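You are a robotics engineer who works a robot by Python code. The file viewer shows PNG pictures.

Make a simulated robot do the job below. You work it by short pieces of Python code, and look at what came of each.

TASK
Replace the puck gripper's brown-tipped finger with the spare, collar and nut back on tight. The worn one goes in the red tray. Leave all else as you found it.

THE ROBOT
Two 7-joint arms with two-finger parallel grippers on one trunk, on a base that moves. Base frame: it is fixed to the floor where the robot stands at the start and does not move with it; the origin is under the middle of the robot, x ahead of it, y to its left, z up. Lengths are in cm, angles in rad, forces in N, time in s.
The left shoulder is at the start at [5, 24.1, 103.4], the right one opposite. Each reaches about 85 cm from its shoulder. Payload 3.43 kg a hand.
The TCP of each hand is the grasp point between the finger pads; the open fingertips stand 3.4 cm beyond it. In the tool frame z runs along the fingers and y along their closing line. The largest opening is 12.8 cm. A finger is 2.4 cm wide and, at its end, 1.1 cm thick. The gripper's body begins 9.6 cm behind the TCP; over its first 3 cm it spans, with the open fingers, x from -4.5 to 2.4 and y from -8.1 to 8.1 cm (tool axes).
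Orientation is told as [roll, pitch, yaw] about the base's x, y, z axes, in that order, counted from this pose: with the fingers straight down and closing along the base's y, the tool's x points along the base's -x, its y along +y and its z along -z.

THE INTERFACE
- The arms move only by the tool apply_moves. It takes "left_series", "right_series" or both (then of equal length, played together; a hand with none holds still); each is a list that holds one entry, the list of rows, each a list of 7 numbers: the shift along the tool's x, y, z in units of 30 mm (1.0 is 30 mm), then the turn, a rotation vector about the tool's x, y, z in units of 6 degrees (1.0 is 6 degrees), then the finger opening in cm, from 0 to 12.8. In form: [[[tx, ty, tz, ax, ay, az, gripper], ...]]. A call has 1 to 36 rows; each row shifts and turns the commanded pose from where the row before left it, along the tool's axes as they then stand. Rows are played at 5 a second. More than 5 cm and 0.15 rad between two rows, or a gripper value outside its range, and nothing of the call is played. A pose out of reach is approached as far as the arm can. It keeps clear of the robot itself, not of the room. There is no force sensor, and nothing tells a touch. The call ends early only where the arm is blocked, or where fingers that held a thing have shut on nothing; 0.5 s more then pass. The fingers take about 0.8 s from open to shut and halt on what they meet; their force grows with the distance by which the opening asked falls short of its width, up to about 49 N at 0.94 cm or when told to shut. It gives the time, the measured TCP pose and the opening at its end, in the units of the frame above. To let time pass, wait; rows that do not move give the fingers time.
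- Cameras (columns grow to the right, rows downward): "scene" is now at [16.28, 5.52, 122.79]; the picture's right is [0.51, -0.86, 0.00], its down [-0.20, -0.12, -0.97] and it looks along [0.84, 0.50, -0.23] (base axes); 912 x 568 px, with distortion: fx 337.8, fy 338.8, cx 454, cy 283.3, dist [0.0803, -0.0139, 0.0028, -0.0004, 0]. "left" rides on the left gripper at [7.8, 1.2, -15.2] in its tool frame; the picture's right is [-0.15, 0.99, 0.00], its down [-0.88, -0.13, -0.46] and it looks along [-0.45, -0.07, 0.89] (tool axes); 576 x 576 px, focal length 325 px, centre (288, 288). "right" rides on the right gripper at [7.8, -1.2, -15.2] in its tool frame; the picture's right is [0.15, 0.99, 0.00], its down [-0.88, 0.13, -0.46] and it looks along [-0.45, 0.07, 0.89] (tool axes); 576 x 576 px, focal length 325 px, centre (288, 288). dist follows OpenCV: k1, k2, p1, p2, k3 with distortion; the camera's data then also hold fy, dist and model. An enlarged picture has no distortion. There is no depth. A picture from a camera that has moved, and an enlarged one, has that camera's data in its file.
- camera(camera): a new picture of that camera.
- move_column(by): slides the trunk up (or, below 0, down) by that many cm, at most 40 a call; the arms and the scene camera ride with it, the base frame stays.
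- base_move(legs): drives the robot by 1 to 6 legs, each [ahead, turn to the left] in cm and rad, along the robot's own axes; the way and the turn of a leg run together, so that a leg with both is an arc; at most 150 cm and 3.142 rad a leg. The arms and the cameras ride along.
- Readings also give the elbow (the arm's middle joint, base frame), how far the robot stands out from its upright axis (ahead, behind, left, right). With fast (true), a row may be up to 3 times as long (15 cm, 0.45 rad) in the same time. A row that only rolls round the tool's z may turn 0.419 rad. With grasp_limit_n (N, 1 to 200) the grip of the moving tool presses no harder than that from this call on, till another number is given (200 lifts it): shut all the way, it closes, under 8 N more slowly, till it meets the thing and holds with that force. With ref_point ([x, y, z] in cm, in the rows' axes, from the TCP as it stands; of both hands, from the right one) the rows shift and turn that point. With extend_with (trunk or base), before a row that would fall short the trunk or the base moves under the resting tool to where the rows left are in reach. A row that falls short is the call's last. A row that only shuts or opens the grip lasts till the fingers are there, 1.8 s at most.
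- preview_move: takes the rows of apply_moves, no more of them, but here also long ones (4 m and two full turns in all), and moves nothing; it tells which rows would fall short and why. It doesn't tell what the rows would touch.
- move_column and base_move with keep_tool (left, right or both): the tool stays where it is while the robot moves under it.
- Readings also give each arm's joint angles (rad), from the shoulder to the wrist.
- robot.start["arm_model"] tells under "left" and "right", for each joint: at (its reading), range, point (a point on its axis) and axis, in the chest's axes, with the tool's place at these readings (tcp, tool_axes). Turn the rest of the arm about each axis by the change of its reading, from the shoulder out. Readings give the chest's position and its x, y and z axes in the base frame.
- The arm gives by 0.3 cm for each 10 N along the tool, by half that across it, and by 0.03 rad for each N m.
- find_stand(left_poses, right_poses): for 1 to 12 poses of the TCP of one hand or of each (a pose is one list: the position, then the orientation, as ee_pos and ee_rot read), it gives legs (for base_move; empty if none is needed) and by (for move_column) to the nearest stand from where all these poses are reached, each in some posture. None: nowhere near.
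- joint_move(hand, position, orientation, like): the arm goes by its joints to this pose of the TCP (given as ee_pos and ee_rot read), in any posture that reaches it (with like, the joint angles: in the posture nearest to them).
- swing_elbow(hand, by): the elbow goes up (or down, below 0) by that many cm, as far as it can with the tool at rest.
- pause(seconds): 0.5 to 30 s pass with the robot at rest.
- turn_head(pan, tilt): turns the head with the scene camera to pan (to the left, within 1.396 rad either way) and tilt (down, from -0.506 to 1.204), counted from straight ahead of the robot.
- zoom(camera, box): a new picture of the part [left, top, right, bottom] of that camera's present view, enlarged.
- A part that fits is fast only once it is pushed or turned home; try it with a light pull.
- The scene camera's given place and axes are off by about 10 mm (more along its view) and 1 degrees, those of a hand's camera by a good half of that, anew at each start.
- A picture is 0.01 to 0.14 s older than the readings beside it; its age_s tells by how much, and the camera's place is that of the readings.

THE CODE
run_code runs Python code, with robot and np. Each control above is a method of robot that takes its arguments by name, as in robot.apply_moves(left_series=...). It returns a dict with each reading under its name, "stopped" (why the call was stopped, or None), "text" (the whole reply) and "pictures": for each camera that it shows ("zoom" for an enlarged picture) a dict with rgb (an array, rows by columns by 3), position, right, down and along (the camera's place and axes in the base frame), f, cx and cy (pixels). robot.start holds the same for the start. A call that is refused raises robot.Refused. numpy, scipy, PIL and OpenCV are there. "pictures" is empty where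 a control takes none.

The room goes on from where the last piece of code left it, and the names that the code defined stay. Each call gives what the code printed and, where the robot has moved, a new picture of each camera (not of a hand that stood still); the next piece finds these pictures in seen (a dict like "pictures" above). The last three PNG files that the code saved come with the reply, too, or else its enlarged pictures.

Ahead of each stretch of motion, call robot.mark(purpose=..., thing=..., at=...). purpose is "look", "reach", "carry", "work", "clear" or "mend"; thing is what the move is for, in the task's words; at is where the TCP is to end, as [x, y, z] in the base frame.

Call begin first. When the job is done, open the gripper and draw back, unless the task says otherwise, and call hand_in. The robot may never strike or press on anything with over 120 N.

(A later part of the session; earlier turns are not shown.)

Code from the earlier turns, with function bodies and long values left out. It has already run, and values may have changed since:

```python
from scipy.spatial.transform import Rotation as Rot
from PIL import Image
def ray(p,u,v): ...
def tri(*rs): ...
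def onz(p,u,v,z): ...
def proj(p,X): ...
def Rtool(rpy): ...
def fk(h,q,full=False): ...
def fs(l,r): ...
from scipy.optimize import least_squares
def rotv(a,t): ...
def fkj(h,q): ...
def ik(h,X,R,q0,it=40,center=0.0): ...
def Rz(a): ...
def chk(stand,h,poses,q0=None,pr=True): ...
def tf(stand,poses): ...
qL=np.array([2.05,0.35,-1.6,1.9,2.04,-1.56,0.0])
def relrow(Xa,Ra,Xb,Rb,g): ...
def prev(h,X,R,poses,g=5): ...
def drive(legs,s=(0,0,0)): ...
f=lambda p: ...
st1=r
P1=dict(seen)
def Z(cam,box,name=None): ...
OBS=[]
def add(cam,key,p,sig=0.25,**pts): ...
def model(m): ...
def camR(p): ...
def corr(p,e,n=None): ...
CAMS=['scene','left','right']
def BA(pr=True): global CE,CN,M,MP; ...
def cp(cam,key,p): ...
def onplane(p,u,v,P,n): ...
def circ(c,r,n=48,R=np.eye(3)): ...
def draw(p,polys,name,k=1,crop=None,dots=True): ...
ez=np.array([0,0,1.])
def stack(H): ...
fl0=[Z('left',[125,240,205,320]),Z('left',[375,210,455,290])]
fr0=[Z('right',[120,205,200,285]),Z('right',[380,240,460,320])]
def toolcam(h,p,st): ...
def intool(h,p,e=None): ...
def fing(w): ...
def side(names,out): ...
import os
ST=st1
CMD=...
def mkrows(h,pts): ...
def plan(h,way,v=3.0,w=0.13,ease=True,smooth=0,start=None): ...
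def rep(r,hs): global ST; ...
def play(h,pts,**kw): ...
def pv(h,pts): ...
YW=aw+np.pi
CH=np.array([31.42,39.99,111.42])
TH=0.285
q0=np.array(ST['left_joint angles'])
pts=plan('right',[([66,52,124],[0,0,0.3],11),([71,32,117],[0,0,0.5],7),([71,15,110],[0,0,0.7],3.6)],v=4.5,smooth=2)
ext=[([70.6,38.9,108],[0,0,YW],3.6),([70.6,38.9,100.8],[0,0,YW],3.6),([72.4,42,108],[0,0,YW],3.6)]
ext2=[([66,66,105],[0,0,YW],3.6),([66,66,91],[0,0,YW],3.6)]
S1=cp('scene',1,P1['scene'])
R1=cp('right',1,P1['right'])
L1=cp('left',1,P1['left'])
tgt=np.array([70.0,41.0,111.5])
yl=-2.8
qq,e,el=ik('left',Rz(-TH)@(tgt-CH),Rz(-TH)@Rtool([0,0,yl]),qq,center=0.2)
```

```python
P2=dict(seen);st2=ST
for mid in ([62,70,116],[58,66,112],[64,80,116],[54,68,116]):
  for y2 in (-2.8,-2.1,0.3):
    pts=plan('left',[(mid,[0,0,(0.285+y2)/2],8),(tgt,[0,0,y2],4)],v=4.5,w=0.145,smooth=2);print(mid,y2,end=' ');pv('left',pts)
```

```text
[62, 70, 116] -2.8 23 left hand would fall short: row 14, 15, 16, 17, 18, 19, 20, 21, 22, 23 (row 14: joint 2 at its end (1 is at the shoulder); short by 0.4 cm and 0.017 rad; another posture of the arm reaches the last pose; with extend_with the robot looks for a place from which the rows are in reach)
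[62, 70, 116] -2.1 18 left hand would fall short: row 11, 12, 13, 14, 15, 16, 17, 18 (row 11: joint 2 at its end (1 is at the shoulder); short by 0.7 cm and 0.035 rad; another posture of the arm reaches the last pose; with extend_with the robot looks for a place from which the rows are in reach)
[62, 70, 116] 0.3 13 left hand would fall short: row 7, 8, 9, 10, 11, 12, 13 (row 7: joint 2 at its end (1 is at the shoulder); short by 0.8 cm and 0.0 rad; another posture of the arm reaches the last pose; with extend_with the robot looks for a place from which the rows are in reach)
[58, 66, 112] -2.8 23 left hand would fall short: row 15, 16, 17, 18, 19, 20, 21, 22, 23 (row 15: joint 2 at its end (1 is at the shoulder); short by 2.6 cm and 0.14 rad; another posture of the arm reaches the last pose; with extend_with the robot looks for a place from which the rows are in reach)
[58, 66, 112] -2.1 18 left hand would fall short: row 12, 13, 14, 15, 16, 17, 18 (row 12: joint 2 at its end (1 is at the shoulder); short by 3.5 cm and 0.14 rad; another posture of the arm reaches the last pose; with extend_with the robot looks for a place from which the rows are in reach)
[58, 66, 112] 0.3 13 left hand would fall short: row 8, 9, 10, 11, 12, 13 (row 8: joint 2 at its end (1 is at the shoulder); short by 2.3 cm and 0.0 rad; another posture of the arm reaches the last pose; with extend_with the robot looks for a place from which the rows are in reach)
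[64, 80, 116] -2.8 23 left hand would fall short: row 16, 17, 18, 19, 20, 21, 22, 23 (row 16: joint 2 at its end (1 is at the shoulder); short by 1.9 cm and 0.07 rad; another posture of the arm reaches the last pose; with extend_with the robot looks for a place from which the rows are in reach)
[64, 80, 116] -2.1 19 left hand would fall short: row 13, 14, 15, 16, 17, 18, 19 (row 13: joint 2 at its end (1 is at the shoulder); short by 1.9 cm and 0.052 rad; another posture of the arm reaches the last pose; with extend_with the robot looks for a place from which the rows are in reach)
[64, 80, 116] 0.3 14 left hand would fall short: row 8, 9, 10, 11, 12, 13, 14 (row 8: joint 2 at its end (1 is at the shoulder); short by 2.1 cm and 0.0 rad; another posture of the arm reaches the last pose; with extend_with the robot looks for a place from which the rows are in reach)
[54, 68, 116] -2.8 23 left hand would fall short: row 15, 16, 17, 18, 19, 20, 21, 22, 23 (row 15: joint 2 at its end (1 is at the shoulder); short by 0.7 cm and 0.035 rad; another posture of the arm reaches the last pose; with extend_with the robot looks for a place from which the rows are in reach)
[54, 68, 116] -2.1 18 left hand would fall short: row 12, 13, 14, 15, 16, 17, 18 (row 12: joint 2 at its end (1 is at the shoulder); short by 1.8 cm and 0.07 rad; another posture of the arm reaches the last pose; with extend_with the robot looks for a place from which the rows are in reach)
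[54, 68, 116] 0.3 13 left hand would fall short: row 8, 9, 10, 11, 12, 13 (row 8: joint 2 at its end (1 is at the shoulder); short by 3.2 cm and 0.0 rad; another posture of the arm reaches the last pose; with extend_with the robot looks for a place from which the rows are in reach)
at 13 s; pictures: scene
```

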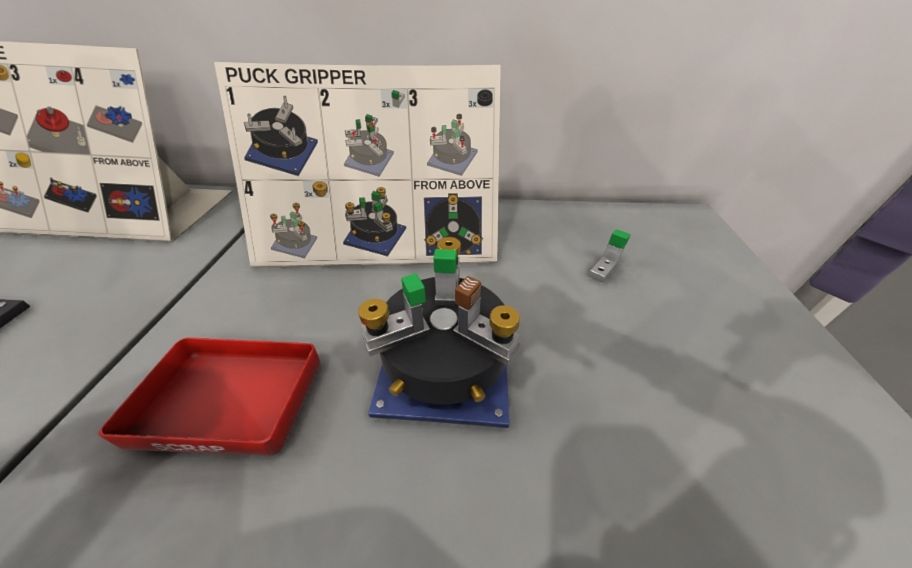

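```python
done=False
for tg,yl in (([70,43,112],-2.1),([69,47,113],-2.8),([69,47,113],-2.1),([68,54,114],-2.1),([68,54,114],-1.2),([64,64,116],-1.2),([64,64,116],-0.3),([58,76,118],-0.5)):
    tg=np.array(tg,float)
    qq,e,el=ik('left',Rz(-TH)@(tg-CH),Rz(-TH)@Rtool([0,0,yl]),np.r_[qL[:6],yl+1.1],center=0.2)
    path=np.array([CH+Rz(TH)@fkj('left',q0+(qq-q0)*s)[0] for s in np.linspace(0,1,21)])
    print(tg,yl,qq,round(e,3),'minz',path[:,2].min())
    robot.mark(purpose='reach',thing='nut',at=list(map(float,tg)))
    try:
        r=robot.joint_move(hand='left',position=list(map(float,tg)),orientation=[0,0,yl],like=list(map(float,qq)))
        CMD['left']=[tg,np.array([0,0,yl]),12.8];rep(r,['left']);print(r['text']);break
    except robot.Refused as ex: print('refused',ex)
```

```text
[ 70.  43. 112.] -2.1 [ 2.25  -0.056 -1.633  1.245  2.247 -1.693 -1.063] 0.0 minz 109.19292967546357
refused it found no way there; nothing moved
[ 69.  47. 113.] -2.8 [ 2.277  0.07  -1.645  1.354  2.265 -1.7   -1.782] 0.0 minz 109.78092364944231
refused it found no way there; nothing moved
[ 69.  47. 113.] -2.1 [ 2.279  0.07  -1.648  1.354  2.268 -1.698 -1.083] 0.0 minz 109.79771667299451
refused it found no way there; nothing moved
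[ 68.  54. 114.] -2.1 [ 2.32   0.265 -1.698  1.478  2.283 -1.716 -1.166] 0.0 minz 110.06754458129193
refused it found no way there; nothing moved
[ 68.  54. 114.] -1.2 [ 2.32   0.265 -1.698  1.478  2.283 -1.716 -0.266] 0.0 minz 110.06856750914906
refused it found no way there; nothing moved
[ 64.  64. 116.] -1.2 [ 2.431  0.557 -1.78   1.638  2.311 -1.786 -0.401] 0.0 minz 110.77327919180046
refused it found no way there; nothing moved
[ 64.  64. 116.] -0.3 [ 2.431  0.557 -1.78   1.638  2.311 -1.786  0.499] 0.0 minz 110.77342437529181
refused it found no way there; nothing moved
[ 58.  76. 118.] -0.5 [ 2.617  0.874 -1.935  1.708  2.285 -1.941  0.062] 0.0 minz 110.86479973999332
refused it found no way there; nothing moved
at 13 s; pictures: scene
```

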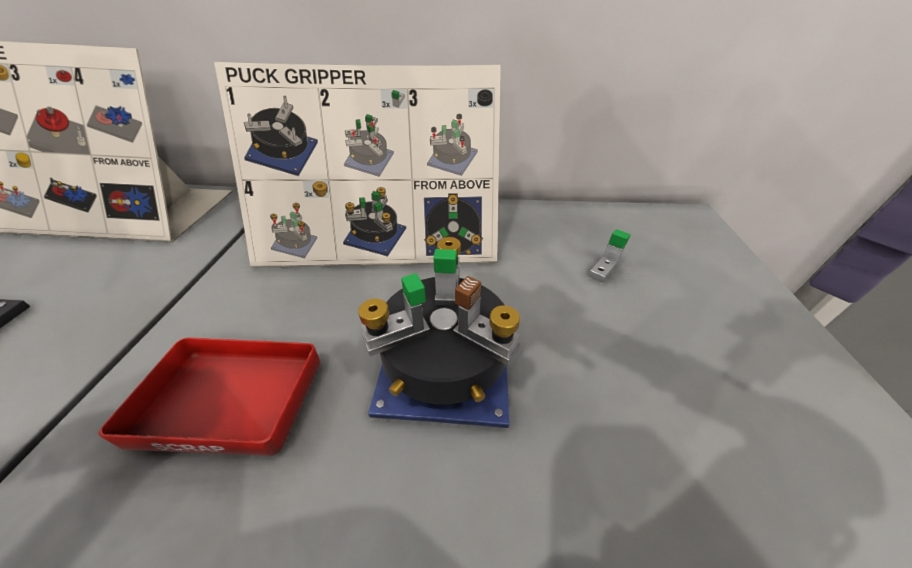

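```python
for tg,yl in (([70,41,111.5],-2.1),([70,41,111.5],0.3),([69,47,113],-1.2),([69,47,113],0.3),([68,54,114],0.3)):
    tg=np.array(tg,float)
    robot.mark(purpose='reach',thing='nut',at=list(map(float,tg)))
    try:
        r=robot.joint_move(hand='left',position=list(map(float,tg)),orientation=[0,0,yl])
        CMD['left']=[tg,np.array([0,0,yl]),12.8];rep(r,['left']);print(r['text']);break
    except robot.Refused as ex: print(tg,yl,'refused',ex)
```

```text
[ 70.   41.  111.5] -2.1 refused it found no way there; nothing moved
[ 70.   41.  111.5] 0.3 refused it found no way there; nothing moved
[ 69.  47. 113.] -1.2 refused it found no way there; nothing moved
[ 69.  47. 113.] 0.3 refused it found no way there; nothing moved
left t 22.8 stopped None pos [68.02, 54.0, 113.94] err [ 0.02  0.   -0.06] rot [0.001, 0.005, 0.299] g 12.82 q [1.984, 0.227, -1.241, 1.47, 1.972, -2.005, 1.415] chest [31.37, 40.07, 111.43]
time_s: 22.8
left_ee_pos: [68.02, 54.0, 113.94]
left_ee_rot: [0.001, 0.005, 0.299]
left_grip_width: 12.82
left_joint angles: [1.984, 0.227, -1.241, 1.47, 1.972, -2.005, 1.415]
left_elbow: [54.79, 77.62, 124.24]
right_ee_pos: [70.93, 15.05, 109.78]
right_ee_rot: [0.001, -0.003, 0.701]
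right_grip_width: 3.61
right_joint angles: [2.536, 1.293, -1.866, 2.023, -1.033, 2.014, -2.738]
right_elbow: [57.3, -8.09, 119.42]
trunk travel left (down, up): [-28.5, 11.7]
robot x, y, heading: [31.34, 39.77, 0.289]
stands out: [43.7, 28.0, 35.9, 60.0]
chest position: [31.37, 40.07, 111.43]
chest axes: [[0.9596, 0.2813, -0.0001], [-0.2813, 0.9596, 0.0001], [0.0001, -0.0001, 1.0]]
head pan, tilt: [-0.199, 0.752]
at 23 s; pictures: scene, left
```

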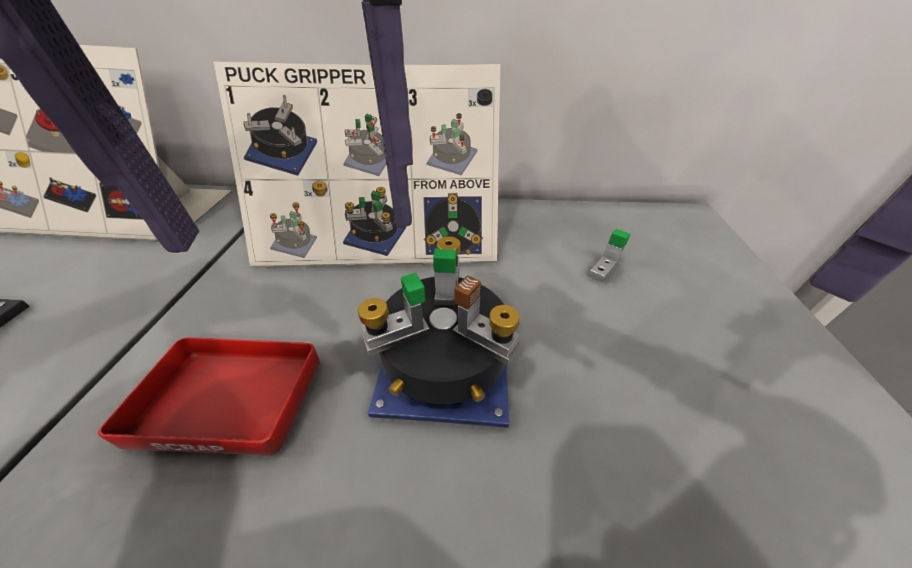

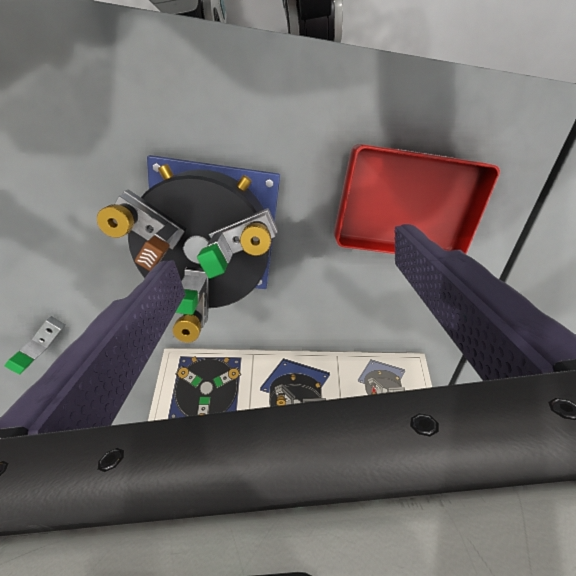

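```python
P3=dict(seen);st3=ST
b1=Z('left',[85,145,295,355]);b2=Z('left',[0,305,80,385]);b3=Z('right',[395,295,515,415]);b4=Z('left',[90,180,190,280])
Image.fromarray(np.hstack([b1['rgb'],b2['rgb']])).save('v0.png');Image.fromarray(np.hstack([b3['rgb'],b4['rgb']])).save('v1.png')
print(b3['position'],P2['right']['position'])
```

```text
[ 65.69   9.1  124.9 ] [ 65.69   9.08 124.91]
at 23 s; pictures: v0.png, v1.png
```

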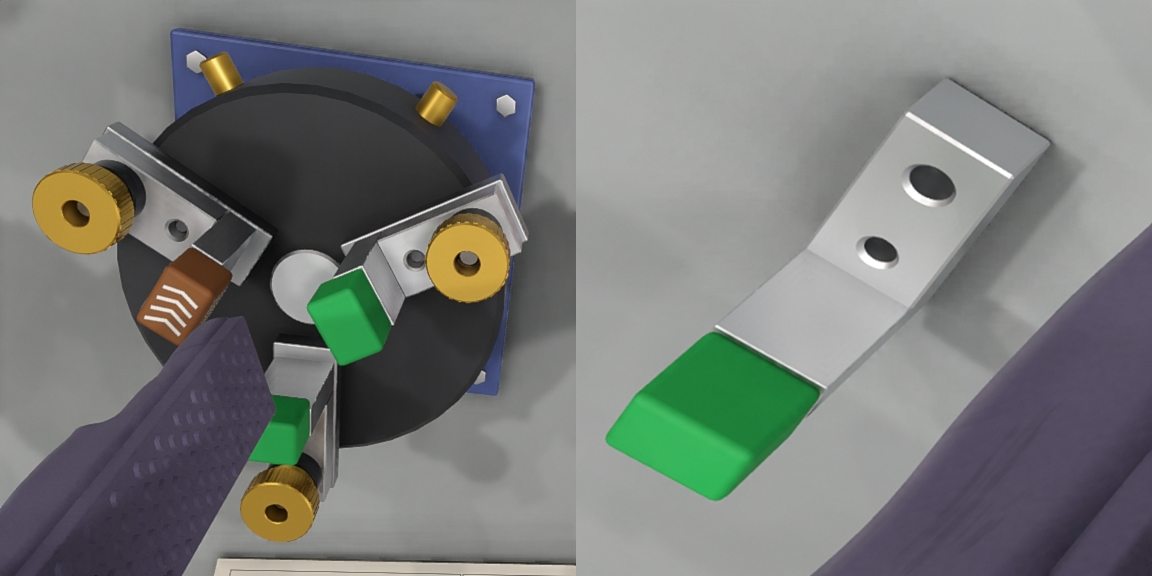

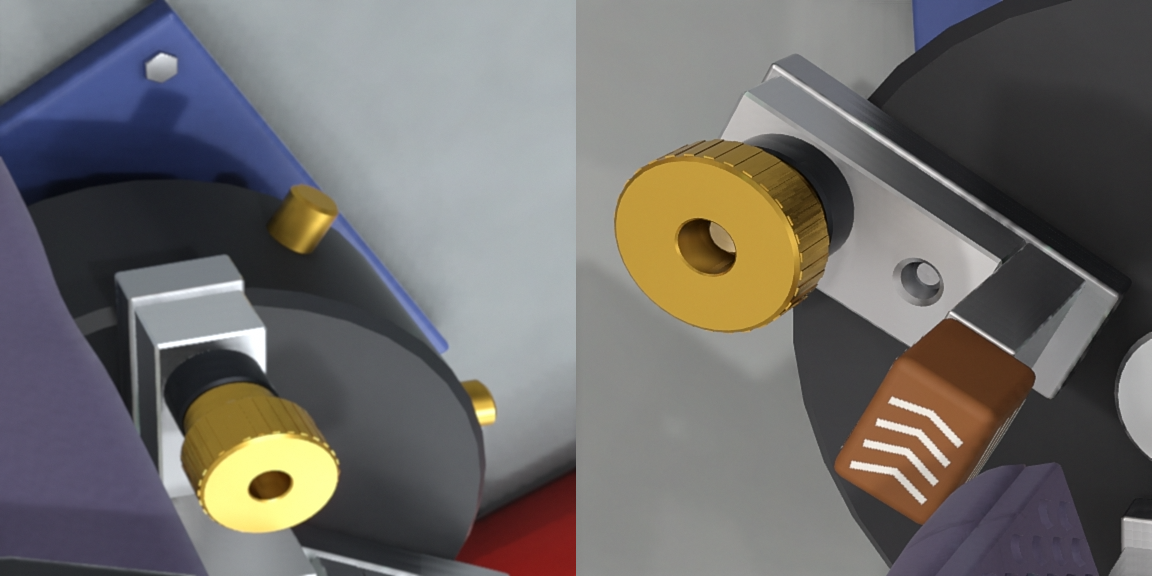

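```python
add('left',3,b1,N1=(466.5,262),N2=(276,513),D1=(415.5,259),BFL=(505.5,105.5),BFR=(196,61.5))
add('left',3,b2,SH=(928.5-576,185),SD=(878-576,252));add('left',3,b4,N0=(706-576,246),D0=(918-576,281.5))
add('right',2,b3,N0=(269.5,485),BFR=(161.5,68))
BA();print(M['N0'],M['H0'],M['SH'])
q=cp('left',3,b4);print([ (d,proj(q,M['N0']-d*ez)+[576,0]) for d in (0.6,0.8,1,1.2)])
N=M['N0'];yl=-2.8
pts=plan('left',[(N+[0,2,10.5],[0,0,-2.3],5),(N+[0,0,6.5],[0,0,yl],4)],v=3,w=0.145,smooth=2);pv('left',pts)
pv('left',pts+[(N+[0,0,2.3],[0,0,yl],4)]+[(N+[0,0,2.3],[0,0,yl+k*1.1],4) for k in range(1,5)])
```

```text
cost 17.497614117404694 40
[ 74.297  45.143   0.006   7.413 100.247   5.017  97.234  95.081   6.818  87.493  93.581  21.204  87.717   2.517]
[0.144 0.159 0.002 0.019 0.256 0.017 0.257 0.261 0.015 0.256 0.193 0.173 0.263 0.015]
{'scene': array([ 1.3  , -0.196,  1.426,  0.002, -0.002,  0.003]), 'left': array([ 0.011, -0.052,  0.356, -0.005,  0.   ,  0.012]), 'right': array([ 0.072,  0.174,  0.857, -0.005, -0.014,  0.01 ])}
[]
[ 70.626  38.703 100.247] [70.626 38.703 97.234] [93.581 21.204 87.717]
[(0.6, array([723.702, 235.081])), (0.8, array([729.527, 231.664])), (1, array([735.283, 228.288])), (1.2, array([740.971, 224.952]))]
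23 every row is in reach
28 every row is in reach
at 23 s; pictures: scene
```

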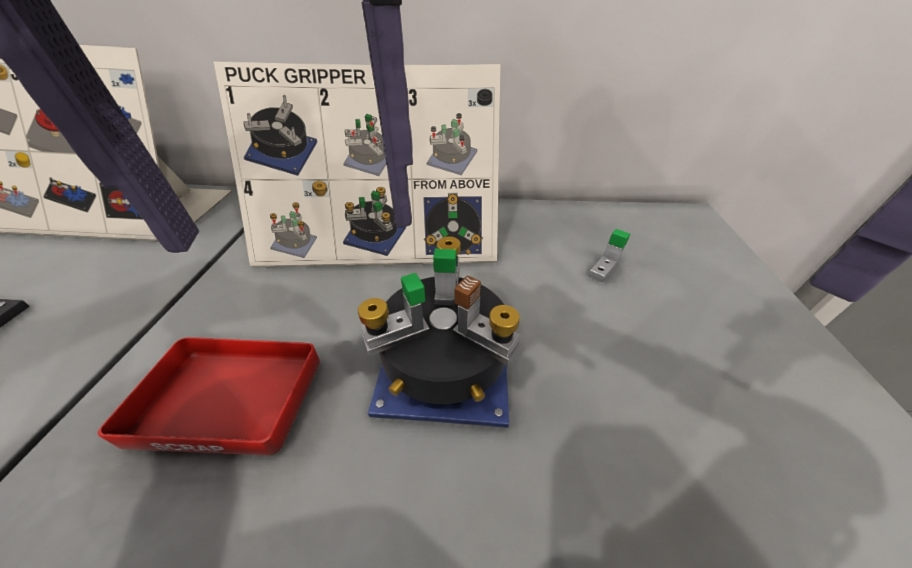

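```python
robot.mark(purpose='reach',thing='nut',at=list(map(float,pts[-1][0])))
r=play('left',pts);st4=r
d1=Z('left',[215,140,395,320]);d2=Z('scene',[440,220,580,360]);d3=Z('right',[400,320,520,440])
Image.fromarray(np.hstack([d1['rgb'],d3['rgb']])).save('v0.png');Image.fromarray(d2['rgb']).save('v1.png')
```

```text
left t 27.8 stopped None pos [70.67, 38.69, 106.66] err [ 0.044 -0.013 -0.087] rot [0.004, -0.003, -2.802] g 4.02 q [1.962, -0.185, -1.393, 1.22, 1.906, -1.787, -1.609] chest [31.36, 40.09, 111.43]
at 28 s; pictures: scene, left, v0.png, v1.png
```

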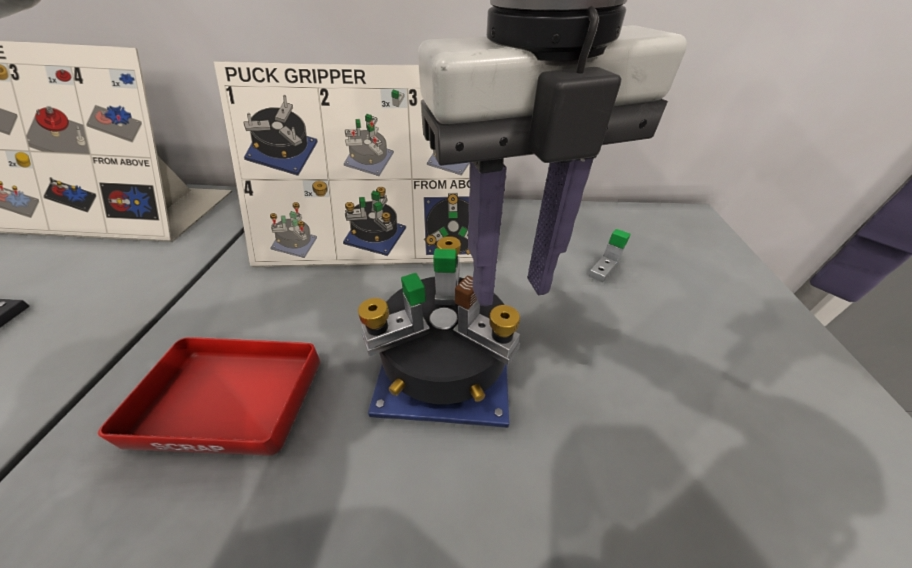

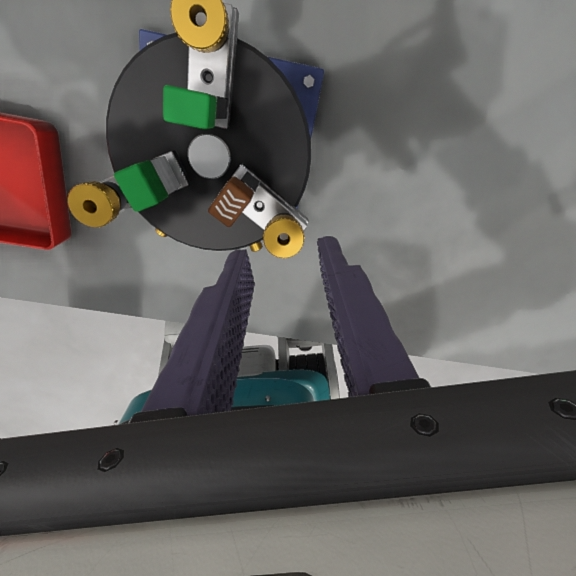

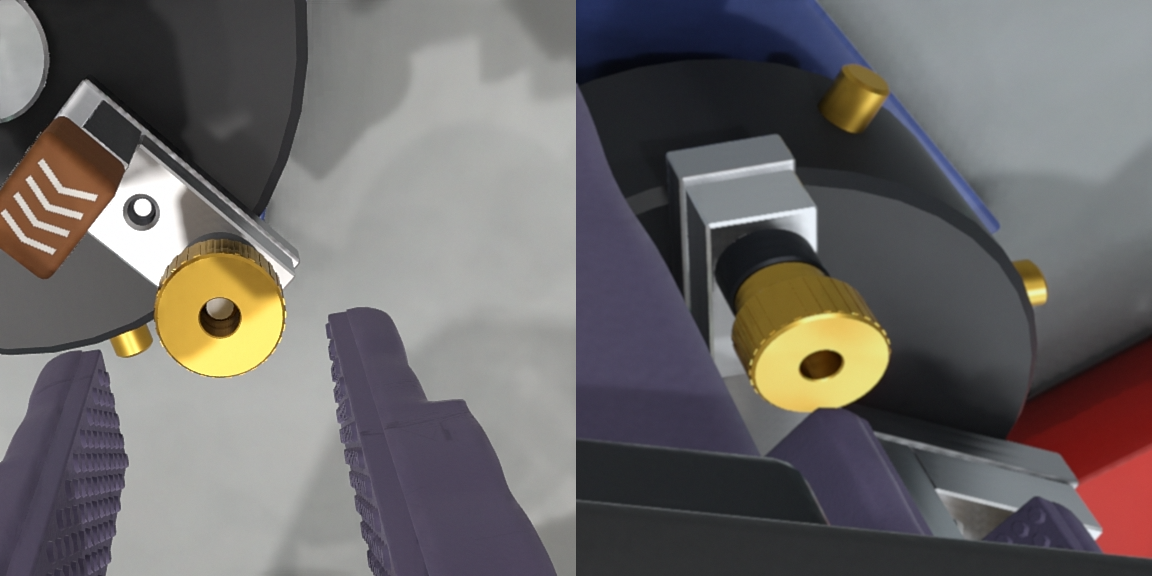

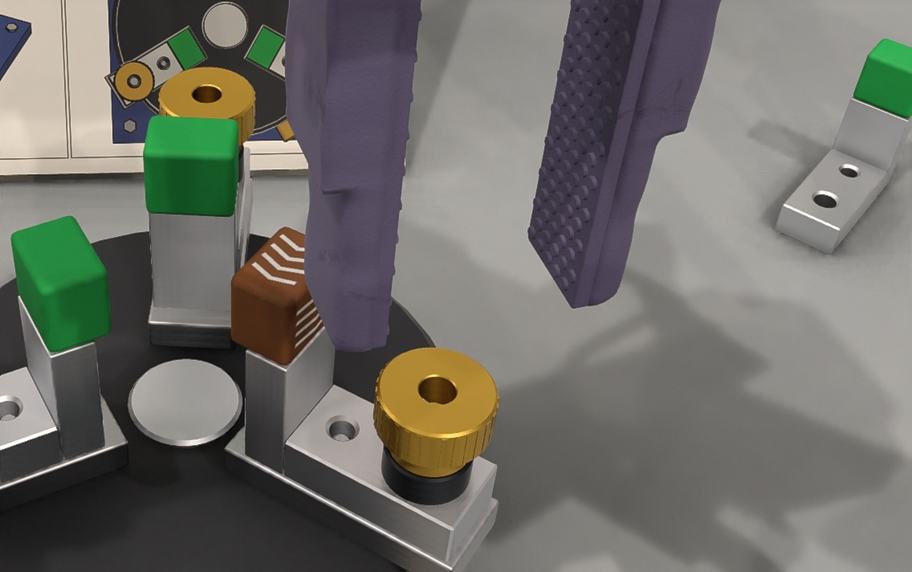

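```python
d4=Z('left',[60,0,330,270])
add('left',4,d1,N0=(220,317),D0=(141.5,212))
add('scene',4,d2,N0=(437,390),D0=(342,428),C=(185.5,400),N2=(206.5,93.5),SH=(825,199),SD=(849,170.5))
BA();print(M['N0'])
def world(X,e,polys): 
    R=Rtool(e);return [np.array(P)@R.T+X for P in polys]
def stack(H): return [circ(H,1.1),circ(H+ez,1.1),circ(H+3*ez,1.35),circ(H+3*ez,.45)]
F=world(ST['left_ee_pos'],ST['left_ee_rot'],fing(4.0))
draw(cp('left',4,d1),F+stack(M['H0']),'t0.png');draw(cp('left',4,d4),[],'t1.png');side(['t0.png','t1.png'],'v0.png');os.remove('t0.png');os.remove('t1.png')
draw(cp('scene',4,d2),F+stack(M['H0']),'v1.png')
for n in ('N0','N1','N2','C','D2','BBR'):print(n,proj(cp('left',4,d4),M[n])+[576,0])
```

```text
cost 19.28643158957791 48
[ 74.407  45.312   0.005   7.408 100.106   5.013  97.097  94.94    6.818  87.35   93.72   21.355  87.532   2.516]
[0.047 0.046 0.002 0.019 0.237 0.015 0.238 0.241 0.015 0.237 0.115 0.092 0.238 0.013]
{'scene': array([ 1.133, -0.219,  1.626,  0.001, -0.001,  0.003]), 'left': array([ 0.162,  0.015,  0.546, -0.005,  0.001,  0.012]), 'right': array([ 0.1  ,  0.284,  1.072, -0.005, -0.013,  0.01 ])}
[]
[ 70.738  38.876 100.106]
N0 [1053.327  510.075]
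N1 [640.056 440.504]
N2 [870.288  33.119]
C [893.89 334.7 ]
D2 [890.167 163.235]
BBR [1106.521  174.217]
at 28 s; pictures: v0.png, v1.png
```

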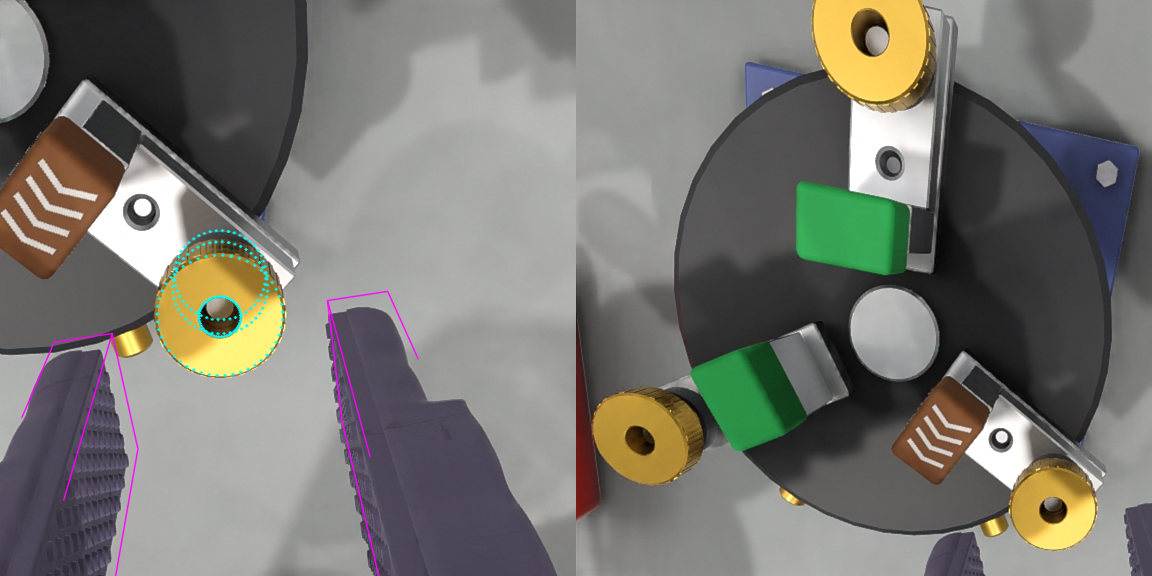

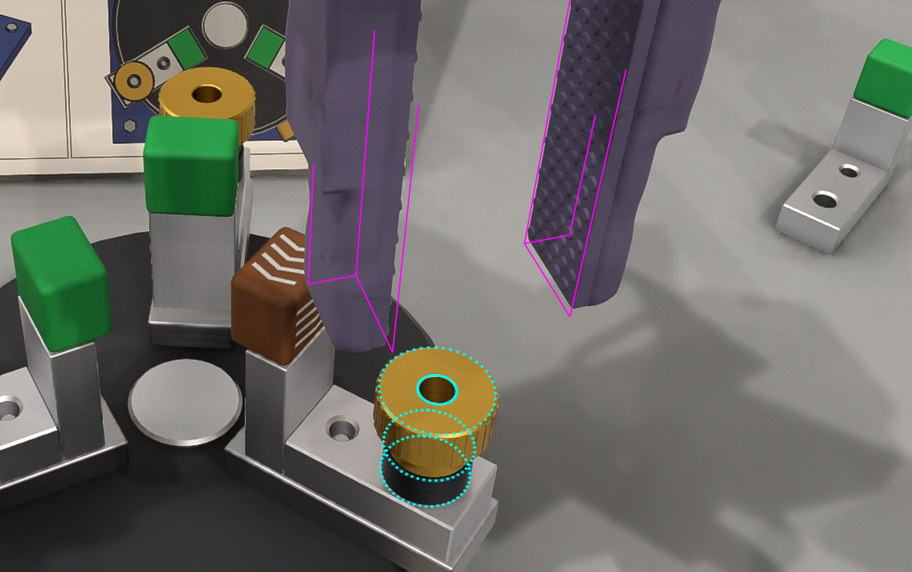

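```python
def nomR(s):
    r=np.array([-0.147*s,0.9891,0]);a=np.array([-0.4505,-0.067*s,0.8903]);d=np.cross(a,r);U,_,V=np.linalg.svd(np.array([r,d,a]).T);return U@V
TC={'left':(np.array([7.78,1.22,-15.18]),nomR(1)),'right':(np.array([7.78,-1.22,-15.18]),nomR(-1))}
STN={0:robot.start,1:st1,2:st3,3:st3,4:st4}
add('left',1,fl0[0],sig=.5,**{'left+-':(353,148),'left--':(436,392)});add('left',1,fl0[1],sig=.5,**{'left++':(143,117),'left-+':(145,388)})
add('right',1,fr0[0],sig=.5,**{'right+-':(408,141),'right--':(417,415)});add('right',1,fr0[1],sig=.5,**{'right++':(195,105),'right-+':(111,365)})
add('left',4,d1,sig=.5,**{'left+-':(100,350),'left--':(127,463),'left++':(328,313)})
add('scene',4,d2,sig=.5,**{'left++':(529,237),'left-+':(575,308),'left--':(386,348)})
add('left',4,d4,N1=(640-576,440),N2=(870-576,33),C=(894-576,333.5),D2=(890-576,162.5),BBR=(1106.5-576,173.5))
def toolpose(h,k,n):
    st=STN[k];return np.array(st[h+'_ee_pos'])+n[:3],Rot.from_rotvec(n[3:]).as_matrix()@Rtool(st[h+'_ee_rot'])
def handcam(h,p,X,R,e):
    o,Rc=TC[h];o=o+Rc@e[:3];Rc=R@Rc@Rot.from_rotvec(e[3:]).as_matrix();q=dict(p);q.update(position=X+R@o,right=Rc[:,0],down=Rc[:,1],along=Rc[:,2]);return q
def cp(c,k,p,ce=None,cn=None):
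    ce=ce or CE;cn=cn or CN;n=cn.get((c,k),np.zeros(6))
    if c=='scene': return corr(p,ce[c],n)
    return handcam(c,p,*toolpose(c,k,n),ce[c])
def intool(h,p): return handcam(h,p,np.zeros(3),np.eye(3),CE[h])
def BA(pr=True):
    global MP,M,CE,CN,FP
    keys=sorted({(o[0],o[1]) for o in OBS},key=str);pk={(o[0],o[1]):o[2] for o in OBS}
    def un(x): return x[:14],{c:x[14+6*i:20+6*i] for i,c in enumerate(CAMS)},x[32:36],{k:x[36+6*i:42+6*i] for i,k in enumerate(keys)}
    def f(x):
        m,ce,fp,cn=un(x);M=model(m);M['T0']=M['H0']+fp[3]*ez;r=[];cache={}
        for c,k,p,n,u,v,s in OBS:
            if n[-1] in '+-':
                h=n[:-2];X,R=toolpose(h,k,cn[(h,k)]);w=STN[k][h+'_grip_width'];P=X+R@[float(n[-2]+'1')*fp[0],float(n[-1]+'1')*(w/2*(1+fp[2])+fp[1]),3.37]
            else: P=M[n]
            if id(p) not in cache: cache[id(p)]=cp(c,k,p,ce,cn)
            r+=list((proj(cache[id(p)],P)-[u,v])*325/p['f']/s)
        for c in CAMS: k=1 if c=='scene' else .6;r+=list(ce[c]/(np.array([.8,.8,1.3,.012,.012,.012])*k))
        r+=list((fp-[1.17,.1,0,2.2])/[.05,.1,.01,.3])
        for k in keys:
            r+=list(cn[k]/np.array([.06,.06,.06,.0012,.0012,.0012]))
            if k[0]!='scene':
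                q=handcam(k[0],pk[k],*toolpose(*k,cn[k]),np.zeros(6));r+=list((q['position']-pk[k]['position'])/.06)+list(Rot.from_matrix(camR(q)@camR(pk[k]).T).as_rotvec()/.0012)
        return np.array(r)
    x0=np.r_[MP,np.concatenate([CE[c] for c in CAMS]),1.17,.1,0,2.2,np.concatenate([CN.get(k,np.zeros(6)) for k in keys])]
    s=least_squares(f,x0,x_scale='jac',max_nfev=8);MP,CE,FP,CN=un(s.x);M=model(MP);M['T0']=M['H0']+FP[3]*ez
    sd=np.sqrt(np.diag(np.linalg.inv(s.jac.T@s.jac)))
    if pr:
        print('cost',s.cost,len(OBS));print(MP);print(sd[:14]);print(CE,FP)
        print([(o[0],o[1],o[3],s.fun[2*i:2*i+2].round(1)) for i,o in enumerate(OBS) if np.abs(s.fun[2*i:2*i+2]).max()>1.8])
BA();print(M['N0'],M['H0']);print(CN)
X,R=toolpose('left',4,CN[('left',4)]);print(X,CMD['left'],R.T@(M['N0']-X))
```

```text
cost 48.49003734082047 67
[74.439 45.243  0.005  7.383 99.894  5.003 96.896 94.726  6.804 87.168 93.69  21.343 87.317  2.515]
[0.029 0.03  0.001 0.013 0.047 0.011 0.05  0.058 0.012 0.057 0.085 0.07  0.093 0.013]
{'scene': array([ 1.183, -0.119,  1.901, -0.001, -0.001,  0.003]), 'left': array([ 0.071,  0.003,  0.737, -0.005,  0.001,  0.013]), 'right': array([ 0.086,  0.106,  1.401, -0.007, -0.012,  0.01 ])} [ 1.165  0.087 -0.001  2.2  ]
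[]
[70.777 38.832 99.894] [70.777 38.832 96.896]
{('left', 0): array([ 0.015,  0.058,  0.068, -0.001,  0.   ,  0.   ]), ('left', 1): array([-0.056,  0.109, -0.053, -0.001, -0.001,  0.   ]), ('left', 3): array([ 0.002,  0.043,  0.101, -0.   , -0.001, -0.   ]), ('left', 4): array([-0.124,  0.032,  0.087,  0.001, -0.   ,  0.001]), ('right', 0): array([ 0.054,  0.037, -0.043,  0.   ,  0.   , -0.001]), ('right', 1): array([-0.026,  0.037, -0.057, -0.   ,  0.001,  0.001]), ('right', 2): array([ 0.002,  0.034,  0.011,  0.   , -0.001, -0.   ]), ('scene', 0): array([ 0.015,  0.004, -0.001,  0.   , -0.   , -0.   ]), ('scene', 1): array([-0.009, -0.012,  0.001,  0.   ,  0.   ,  0.   ]), ('scene', 4): array([ 0.001,  0.009,  0.004, -0.   ,  0.   , -0.   ])}
[ 70.546  38.722 106.747] [array([ 70.626,  38.703, 106.747]), array([ 0. ,  0. , -2.8]), 4.0] [ 0.271 -0.05   6.852]
at 28 s; pictures: none, as the robot has not moved
```

```python
G=np.array([70.81,38.82,101.8])
robot.mark(purpose='reach',thing='nut',at=list(map(float,G)))
r=play('left',plan('left',[(G+[0,0,3.5],[0,0,yl],3.8),(G,[0,0,yl],3.6)],v=1.5));STN[5]=r
e1=Z('left',[215,190,365,340]);e2=Z('scene',[450,265,560,370]);e3=Z('right',[400,320,520,440])
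Image.fromarray(np.hstack([e1['rgb'],e3['rgb']])).save('v0.png');Image.fromarray(e2['rgb']).save('v1.png')
```

```text
left t 29.1 stopped None pos [70.77, 38.82, 101.71] err [-0.04  0.   -0.09] rot [0.002, -0.003, -2.8] g 3.7 q [1.888, -0.157, -1.464, 1.314, 1.864, -1.698, -1.576] chest [31.31, 40.15, 111.25]
at 29 s; pictures: scene, left, v0.png, v1.png
```

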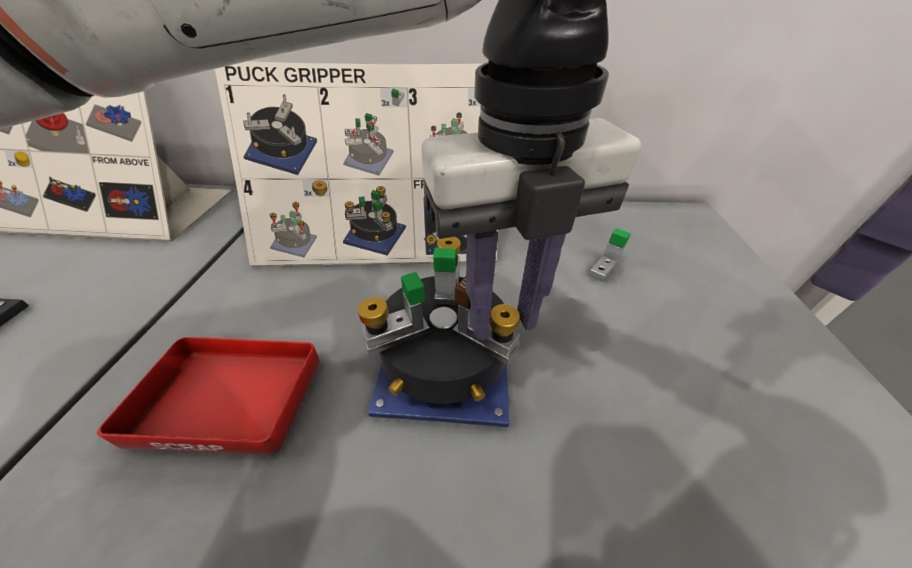

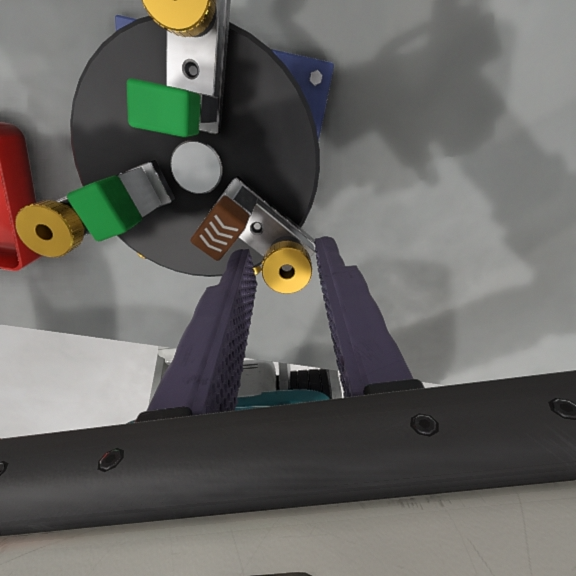

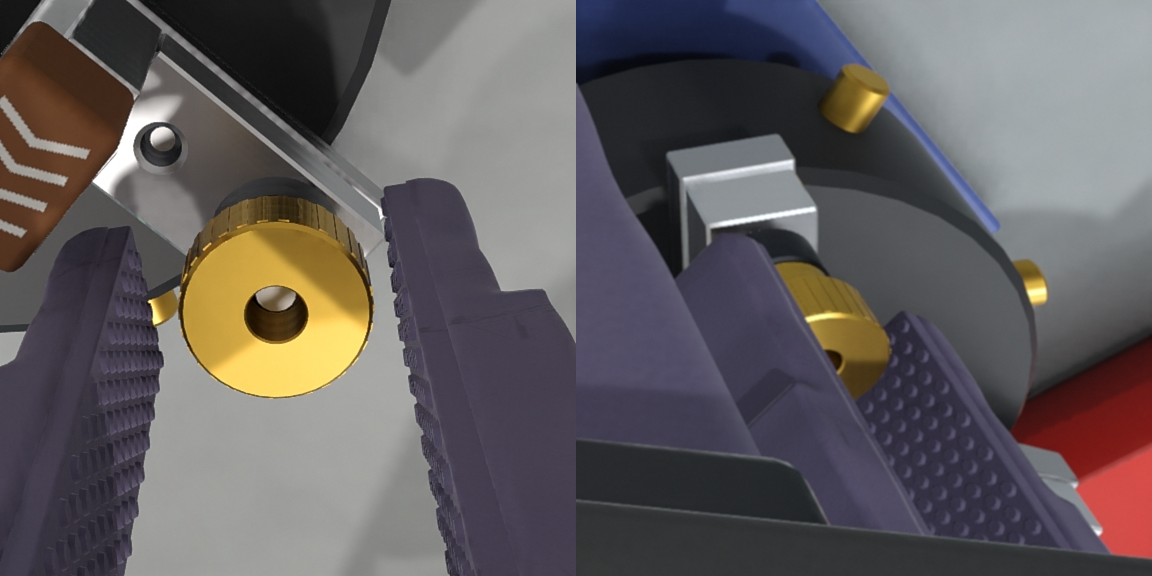

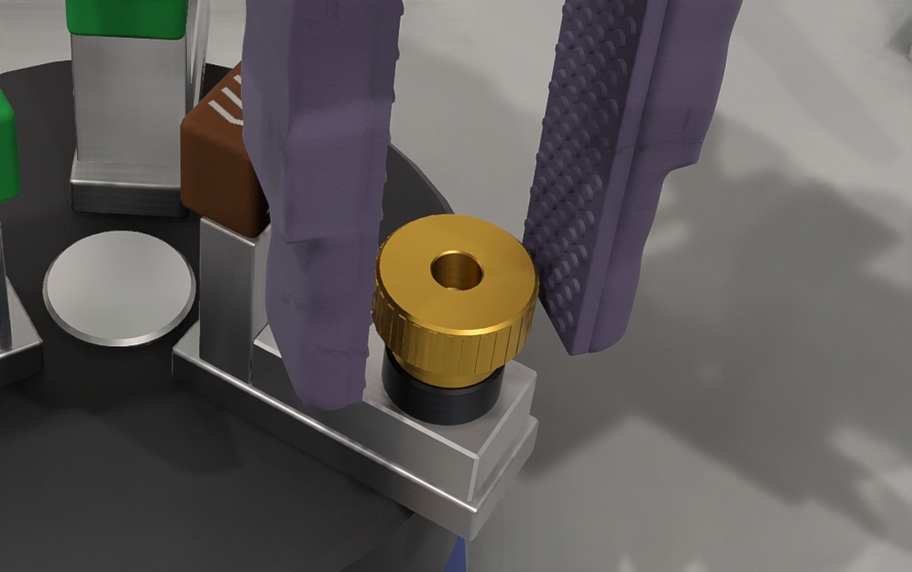

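```python
add('left',5,e1,N0=(276,314),D0=(160,147.5));add('left',5,e1,sig=.5,**{'left+-':(129,226),'left--':(162,362),'left++':(386,186)})
add('scene',5,e2,N0=(457,270.5),C=(119.5,286));add('scene',5,e2,sig=.5,**{'left-+':(571,355),'left--':(364,402)})
STN[5]=ST;add('right',5,e3,N0=(821-576,365.5));add('right',5,e3,sig=.5,**{'left--':(905-576,312),'left-+':(764-576,244)})
BA();X,R=toolpose('left',5,CN[('left',5)]);print(X,CMD['left'],M['N0'],R.T@(M['N0']-X))
from scipy.ndimage import map_coordinates,gaussian_filter
def edgefit(p,curves,rng=8,minmag=4):
    """curves: list of Nx3 polylines (dense); returns edge points (uv), normals, index"""
    im=gaussian_filter(p['rgb'].astype(float),(1,1,0));out=[]
    for ci,P in enumerate(curves):
        uv=proj(p,P);t=np.gradient(uv,axis=0);n=np.c_[t[:,1],-t[:,0]];n/=np.linalg.norm(n,axis=1)[:,None]
        s=np.arange(-rng,rng+.01,.25)
        for i,(a,b) in enumerate(zip(uv,n)):
            L=a+s[:,None]*b
            if L.min()<1 or L[:,0].max()>im.shape[1]-1 or L[:,1].max()>im.shape[0]-1: continue
            v=np.array([map_coordinates(im[...,c],[L[:,1]-.5,L[:,0]-.5],order=1) for c in range(3)]);g=np.linalg.norm(gaussian_filter(v,(0,3),order=(0,1),mode='nearest'),axis=0)*4
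            j=g.argmax()
            if g[j]>minmag and 2<j<len(s)-3: out.append((ci,i,L[j],b))
    return out
def fitmodel(views,fun,x0,sig0,rngs=(10,5,3),pr=True):
    """views: pictures (posed); fun(x,vi)->list of curves"""
    x=np.array(x0,float)
    for rg in rngs:
        E=[edgefit(p,fun(x,vi),rg) for vi,p in enumerate(views)]
        def f(y):
            r=[]
            for vi,(p,e) in enumerate(zip(views,E)):
                U=[proj(p,c) for c in fun(y,vi)];r+=[(U[ci][i]-a)@b for ci,i,a,b in e]
            return np.r_[r,(y-x0)/np.array(sig0)]
        s=least_squares(f,x,loss='cauchy',f_scale=1.0);x=s.x
    if pr: print('n',[len(e) for e in E],'med',np.median(np.abs(s.fun)).round(2))
    return x
v=intool('left',e1);x=fitmodel([v],lambda x,vi:[circ(x,.43),circ(x,1.36)[14:35]],R.T@(M['N0']-X),[1,1,.001]);print(x)
```

```text
cost 63.11798174207443 79
[74.433 45.254  0.005  7.382 99.878  4.999 96.881 94.708  6.803 87.153 93.682 21.354 87.291  2.515]
[0.024 0.025 0.001 0.012 0.035 0.01  0.039 0.046 0.012 0.047 0.081 0.066 0.084 0.013]
{'scene': array([ 1.17 , -0.111,  1.911, -0.001, -0.001,  0.003]), 'left': array([ 0.067, -0.001,  0.754, -0.005,  0.001,  0.013]), 'right': array([ 0.083,  0.106,  1.412, -0.007, -0.012,  0.01 ])} [ 1.167  0.096 -0.004  2.2  ]
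[]
[ 70.699  38.938 101.767] [array([ 70.81,  38.82, 101.8 ]), array([ 0. ,  0. , -2.8]), 3.6] [70.771 38.844 99.878] [0.041 0.109 1.889]
n [70] med 1.2
[0.028 0.091 1.889]
at 29 s; pictures: none, as the robot has not moved
```

```python
G=np.array([70.87,38.75,101.8])
robot.mark(purpose='reach',thing='nut',at=list(map(float,G)))
r=play('left',[(G,np.array([0,0,yl]),3.2),(G,np.array([0,0,yl]),0.0)]);STN[6]=r
def nutviews(save=True):
    global e1,e2,e3
    e1=Z('left',[215,190,365,340]);e2=Z('scene',[450,265,560,370]);e3=Z('right',[400,320,520,440])
    if save: Image.fromarray(np.hstack([e1['rgb'],e3['rgb']])).save('v0.png');Image.fromarray(e2['rgb']).save('v1.png')
nutviews();ref6=(e1,e2,e3)
```

```text
left t 30.1 stopped None pos [70.95, 38.85, 101.71] err [ 0.08  0.1  -0.09] rot [0.002, -0.003, -2.8] g 2.62 q [1.888, -0.162, -1.464, 1.306, 1.864, -1.698, -1.58] chest [31.3, 40.15, 111.25]
at 30 s; pictures: scene, left, v0.png, v1.png
```

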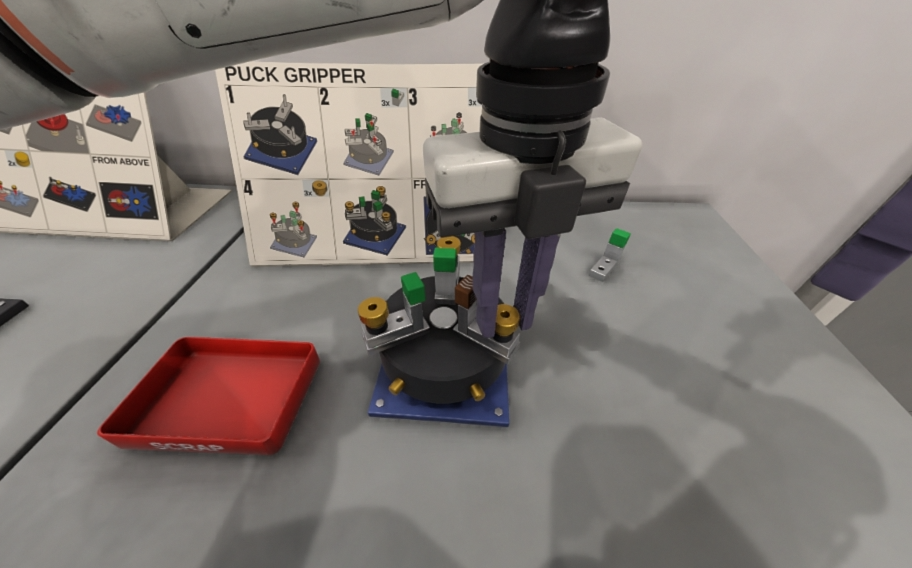

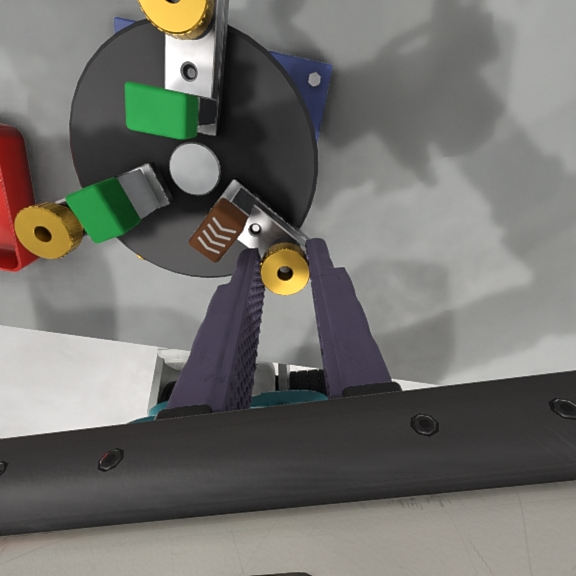

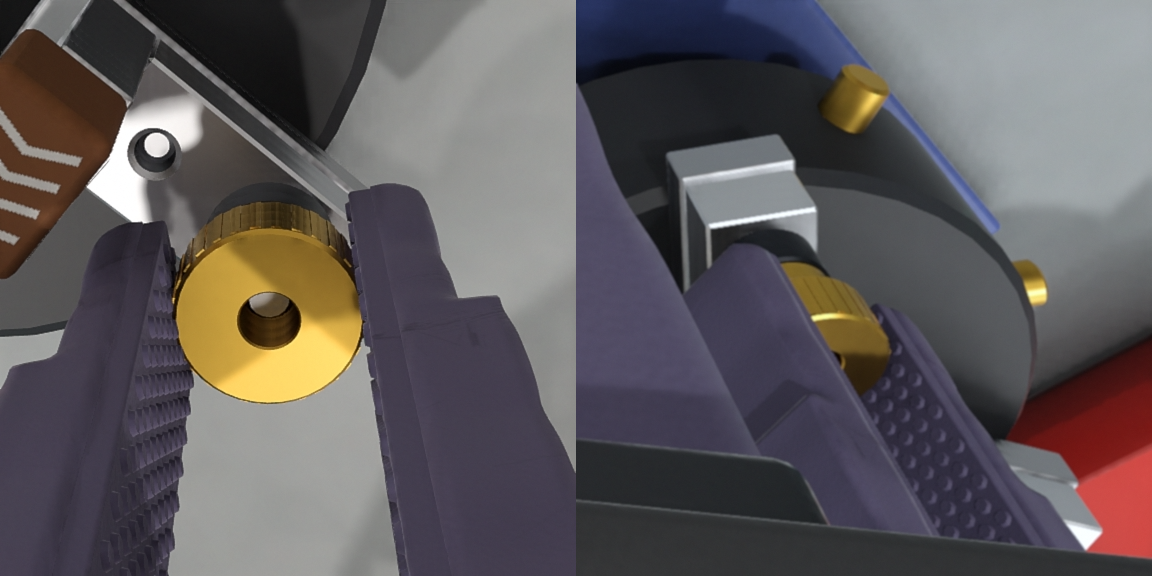

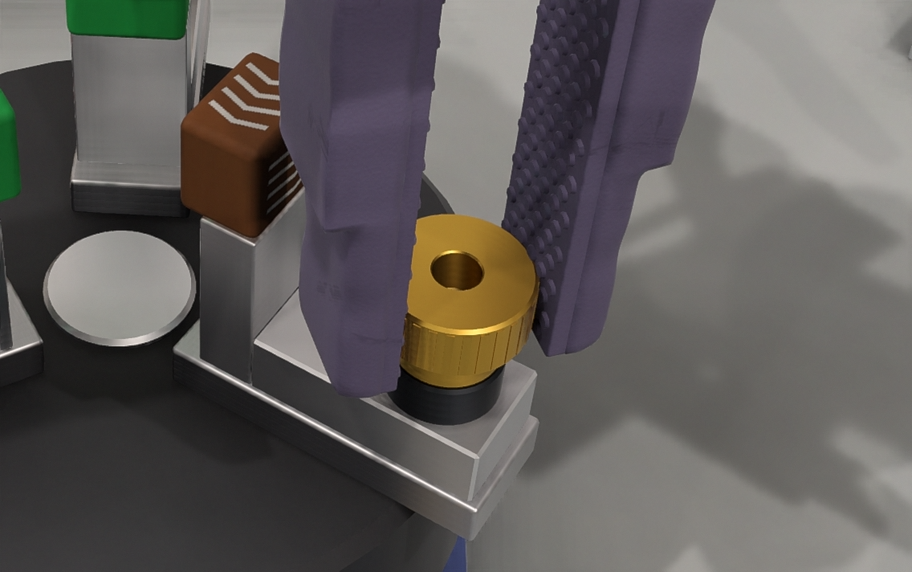

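```python
robot.mark(purpose='work',thing='nut',at=list(map(float,G+[0,0,0.1])))
r=play('left',plan('left',[(G+[0,0,0.1],[0,0,yl+np.pi],0)],w=0.147));STN[7]=r
nutviews()
```

```text
left t 35.1 stopped None pos [70.75, 38.66, 101.83] err [-0.12 -0.09 -0.07] rot [-0.001, 0.005, 0.342] g 2.62 q [2.152, -0.175, -1.772, 1.306, 2.21, -1.459, 1.442] chest [31.26, 40.16, 111.29]
at 35 s; pictures: scene, left, v0.png, v1.png
```

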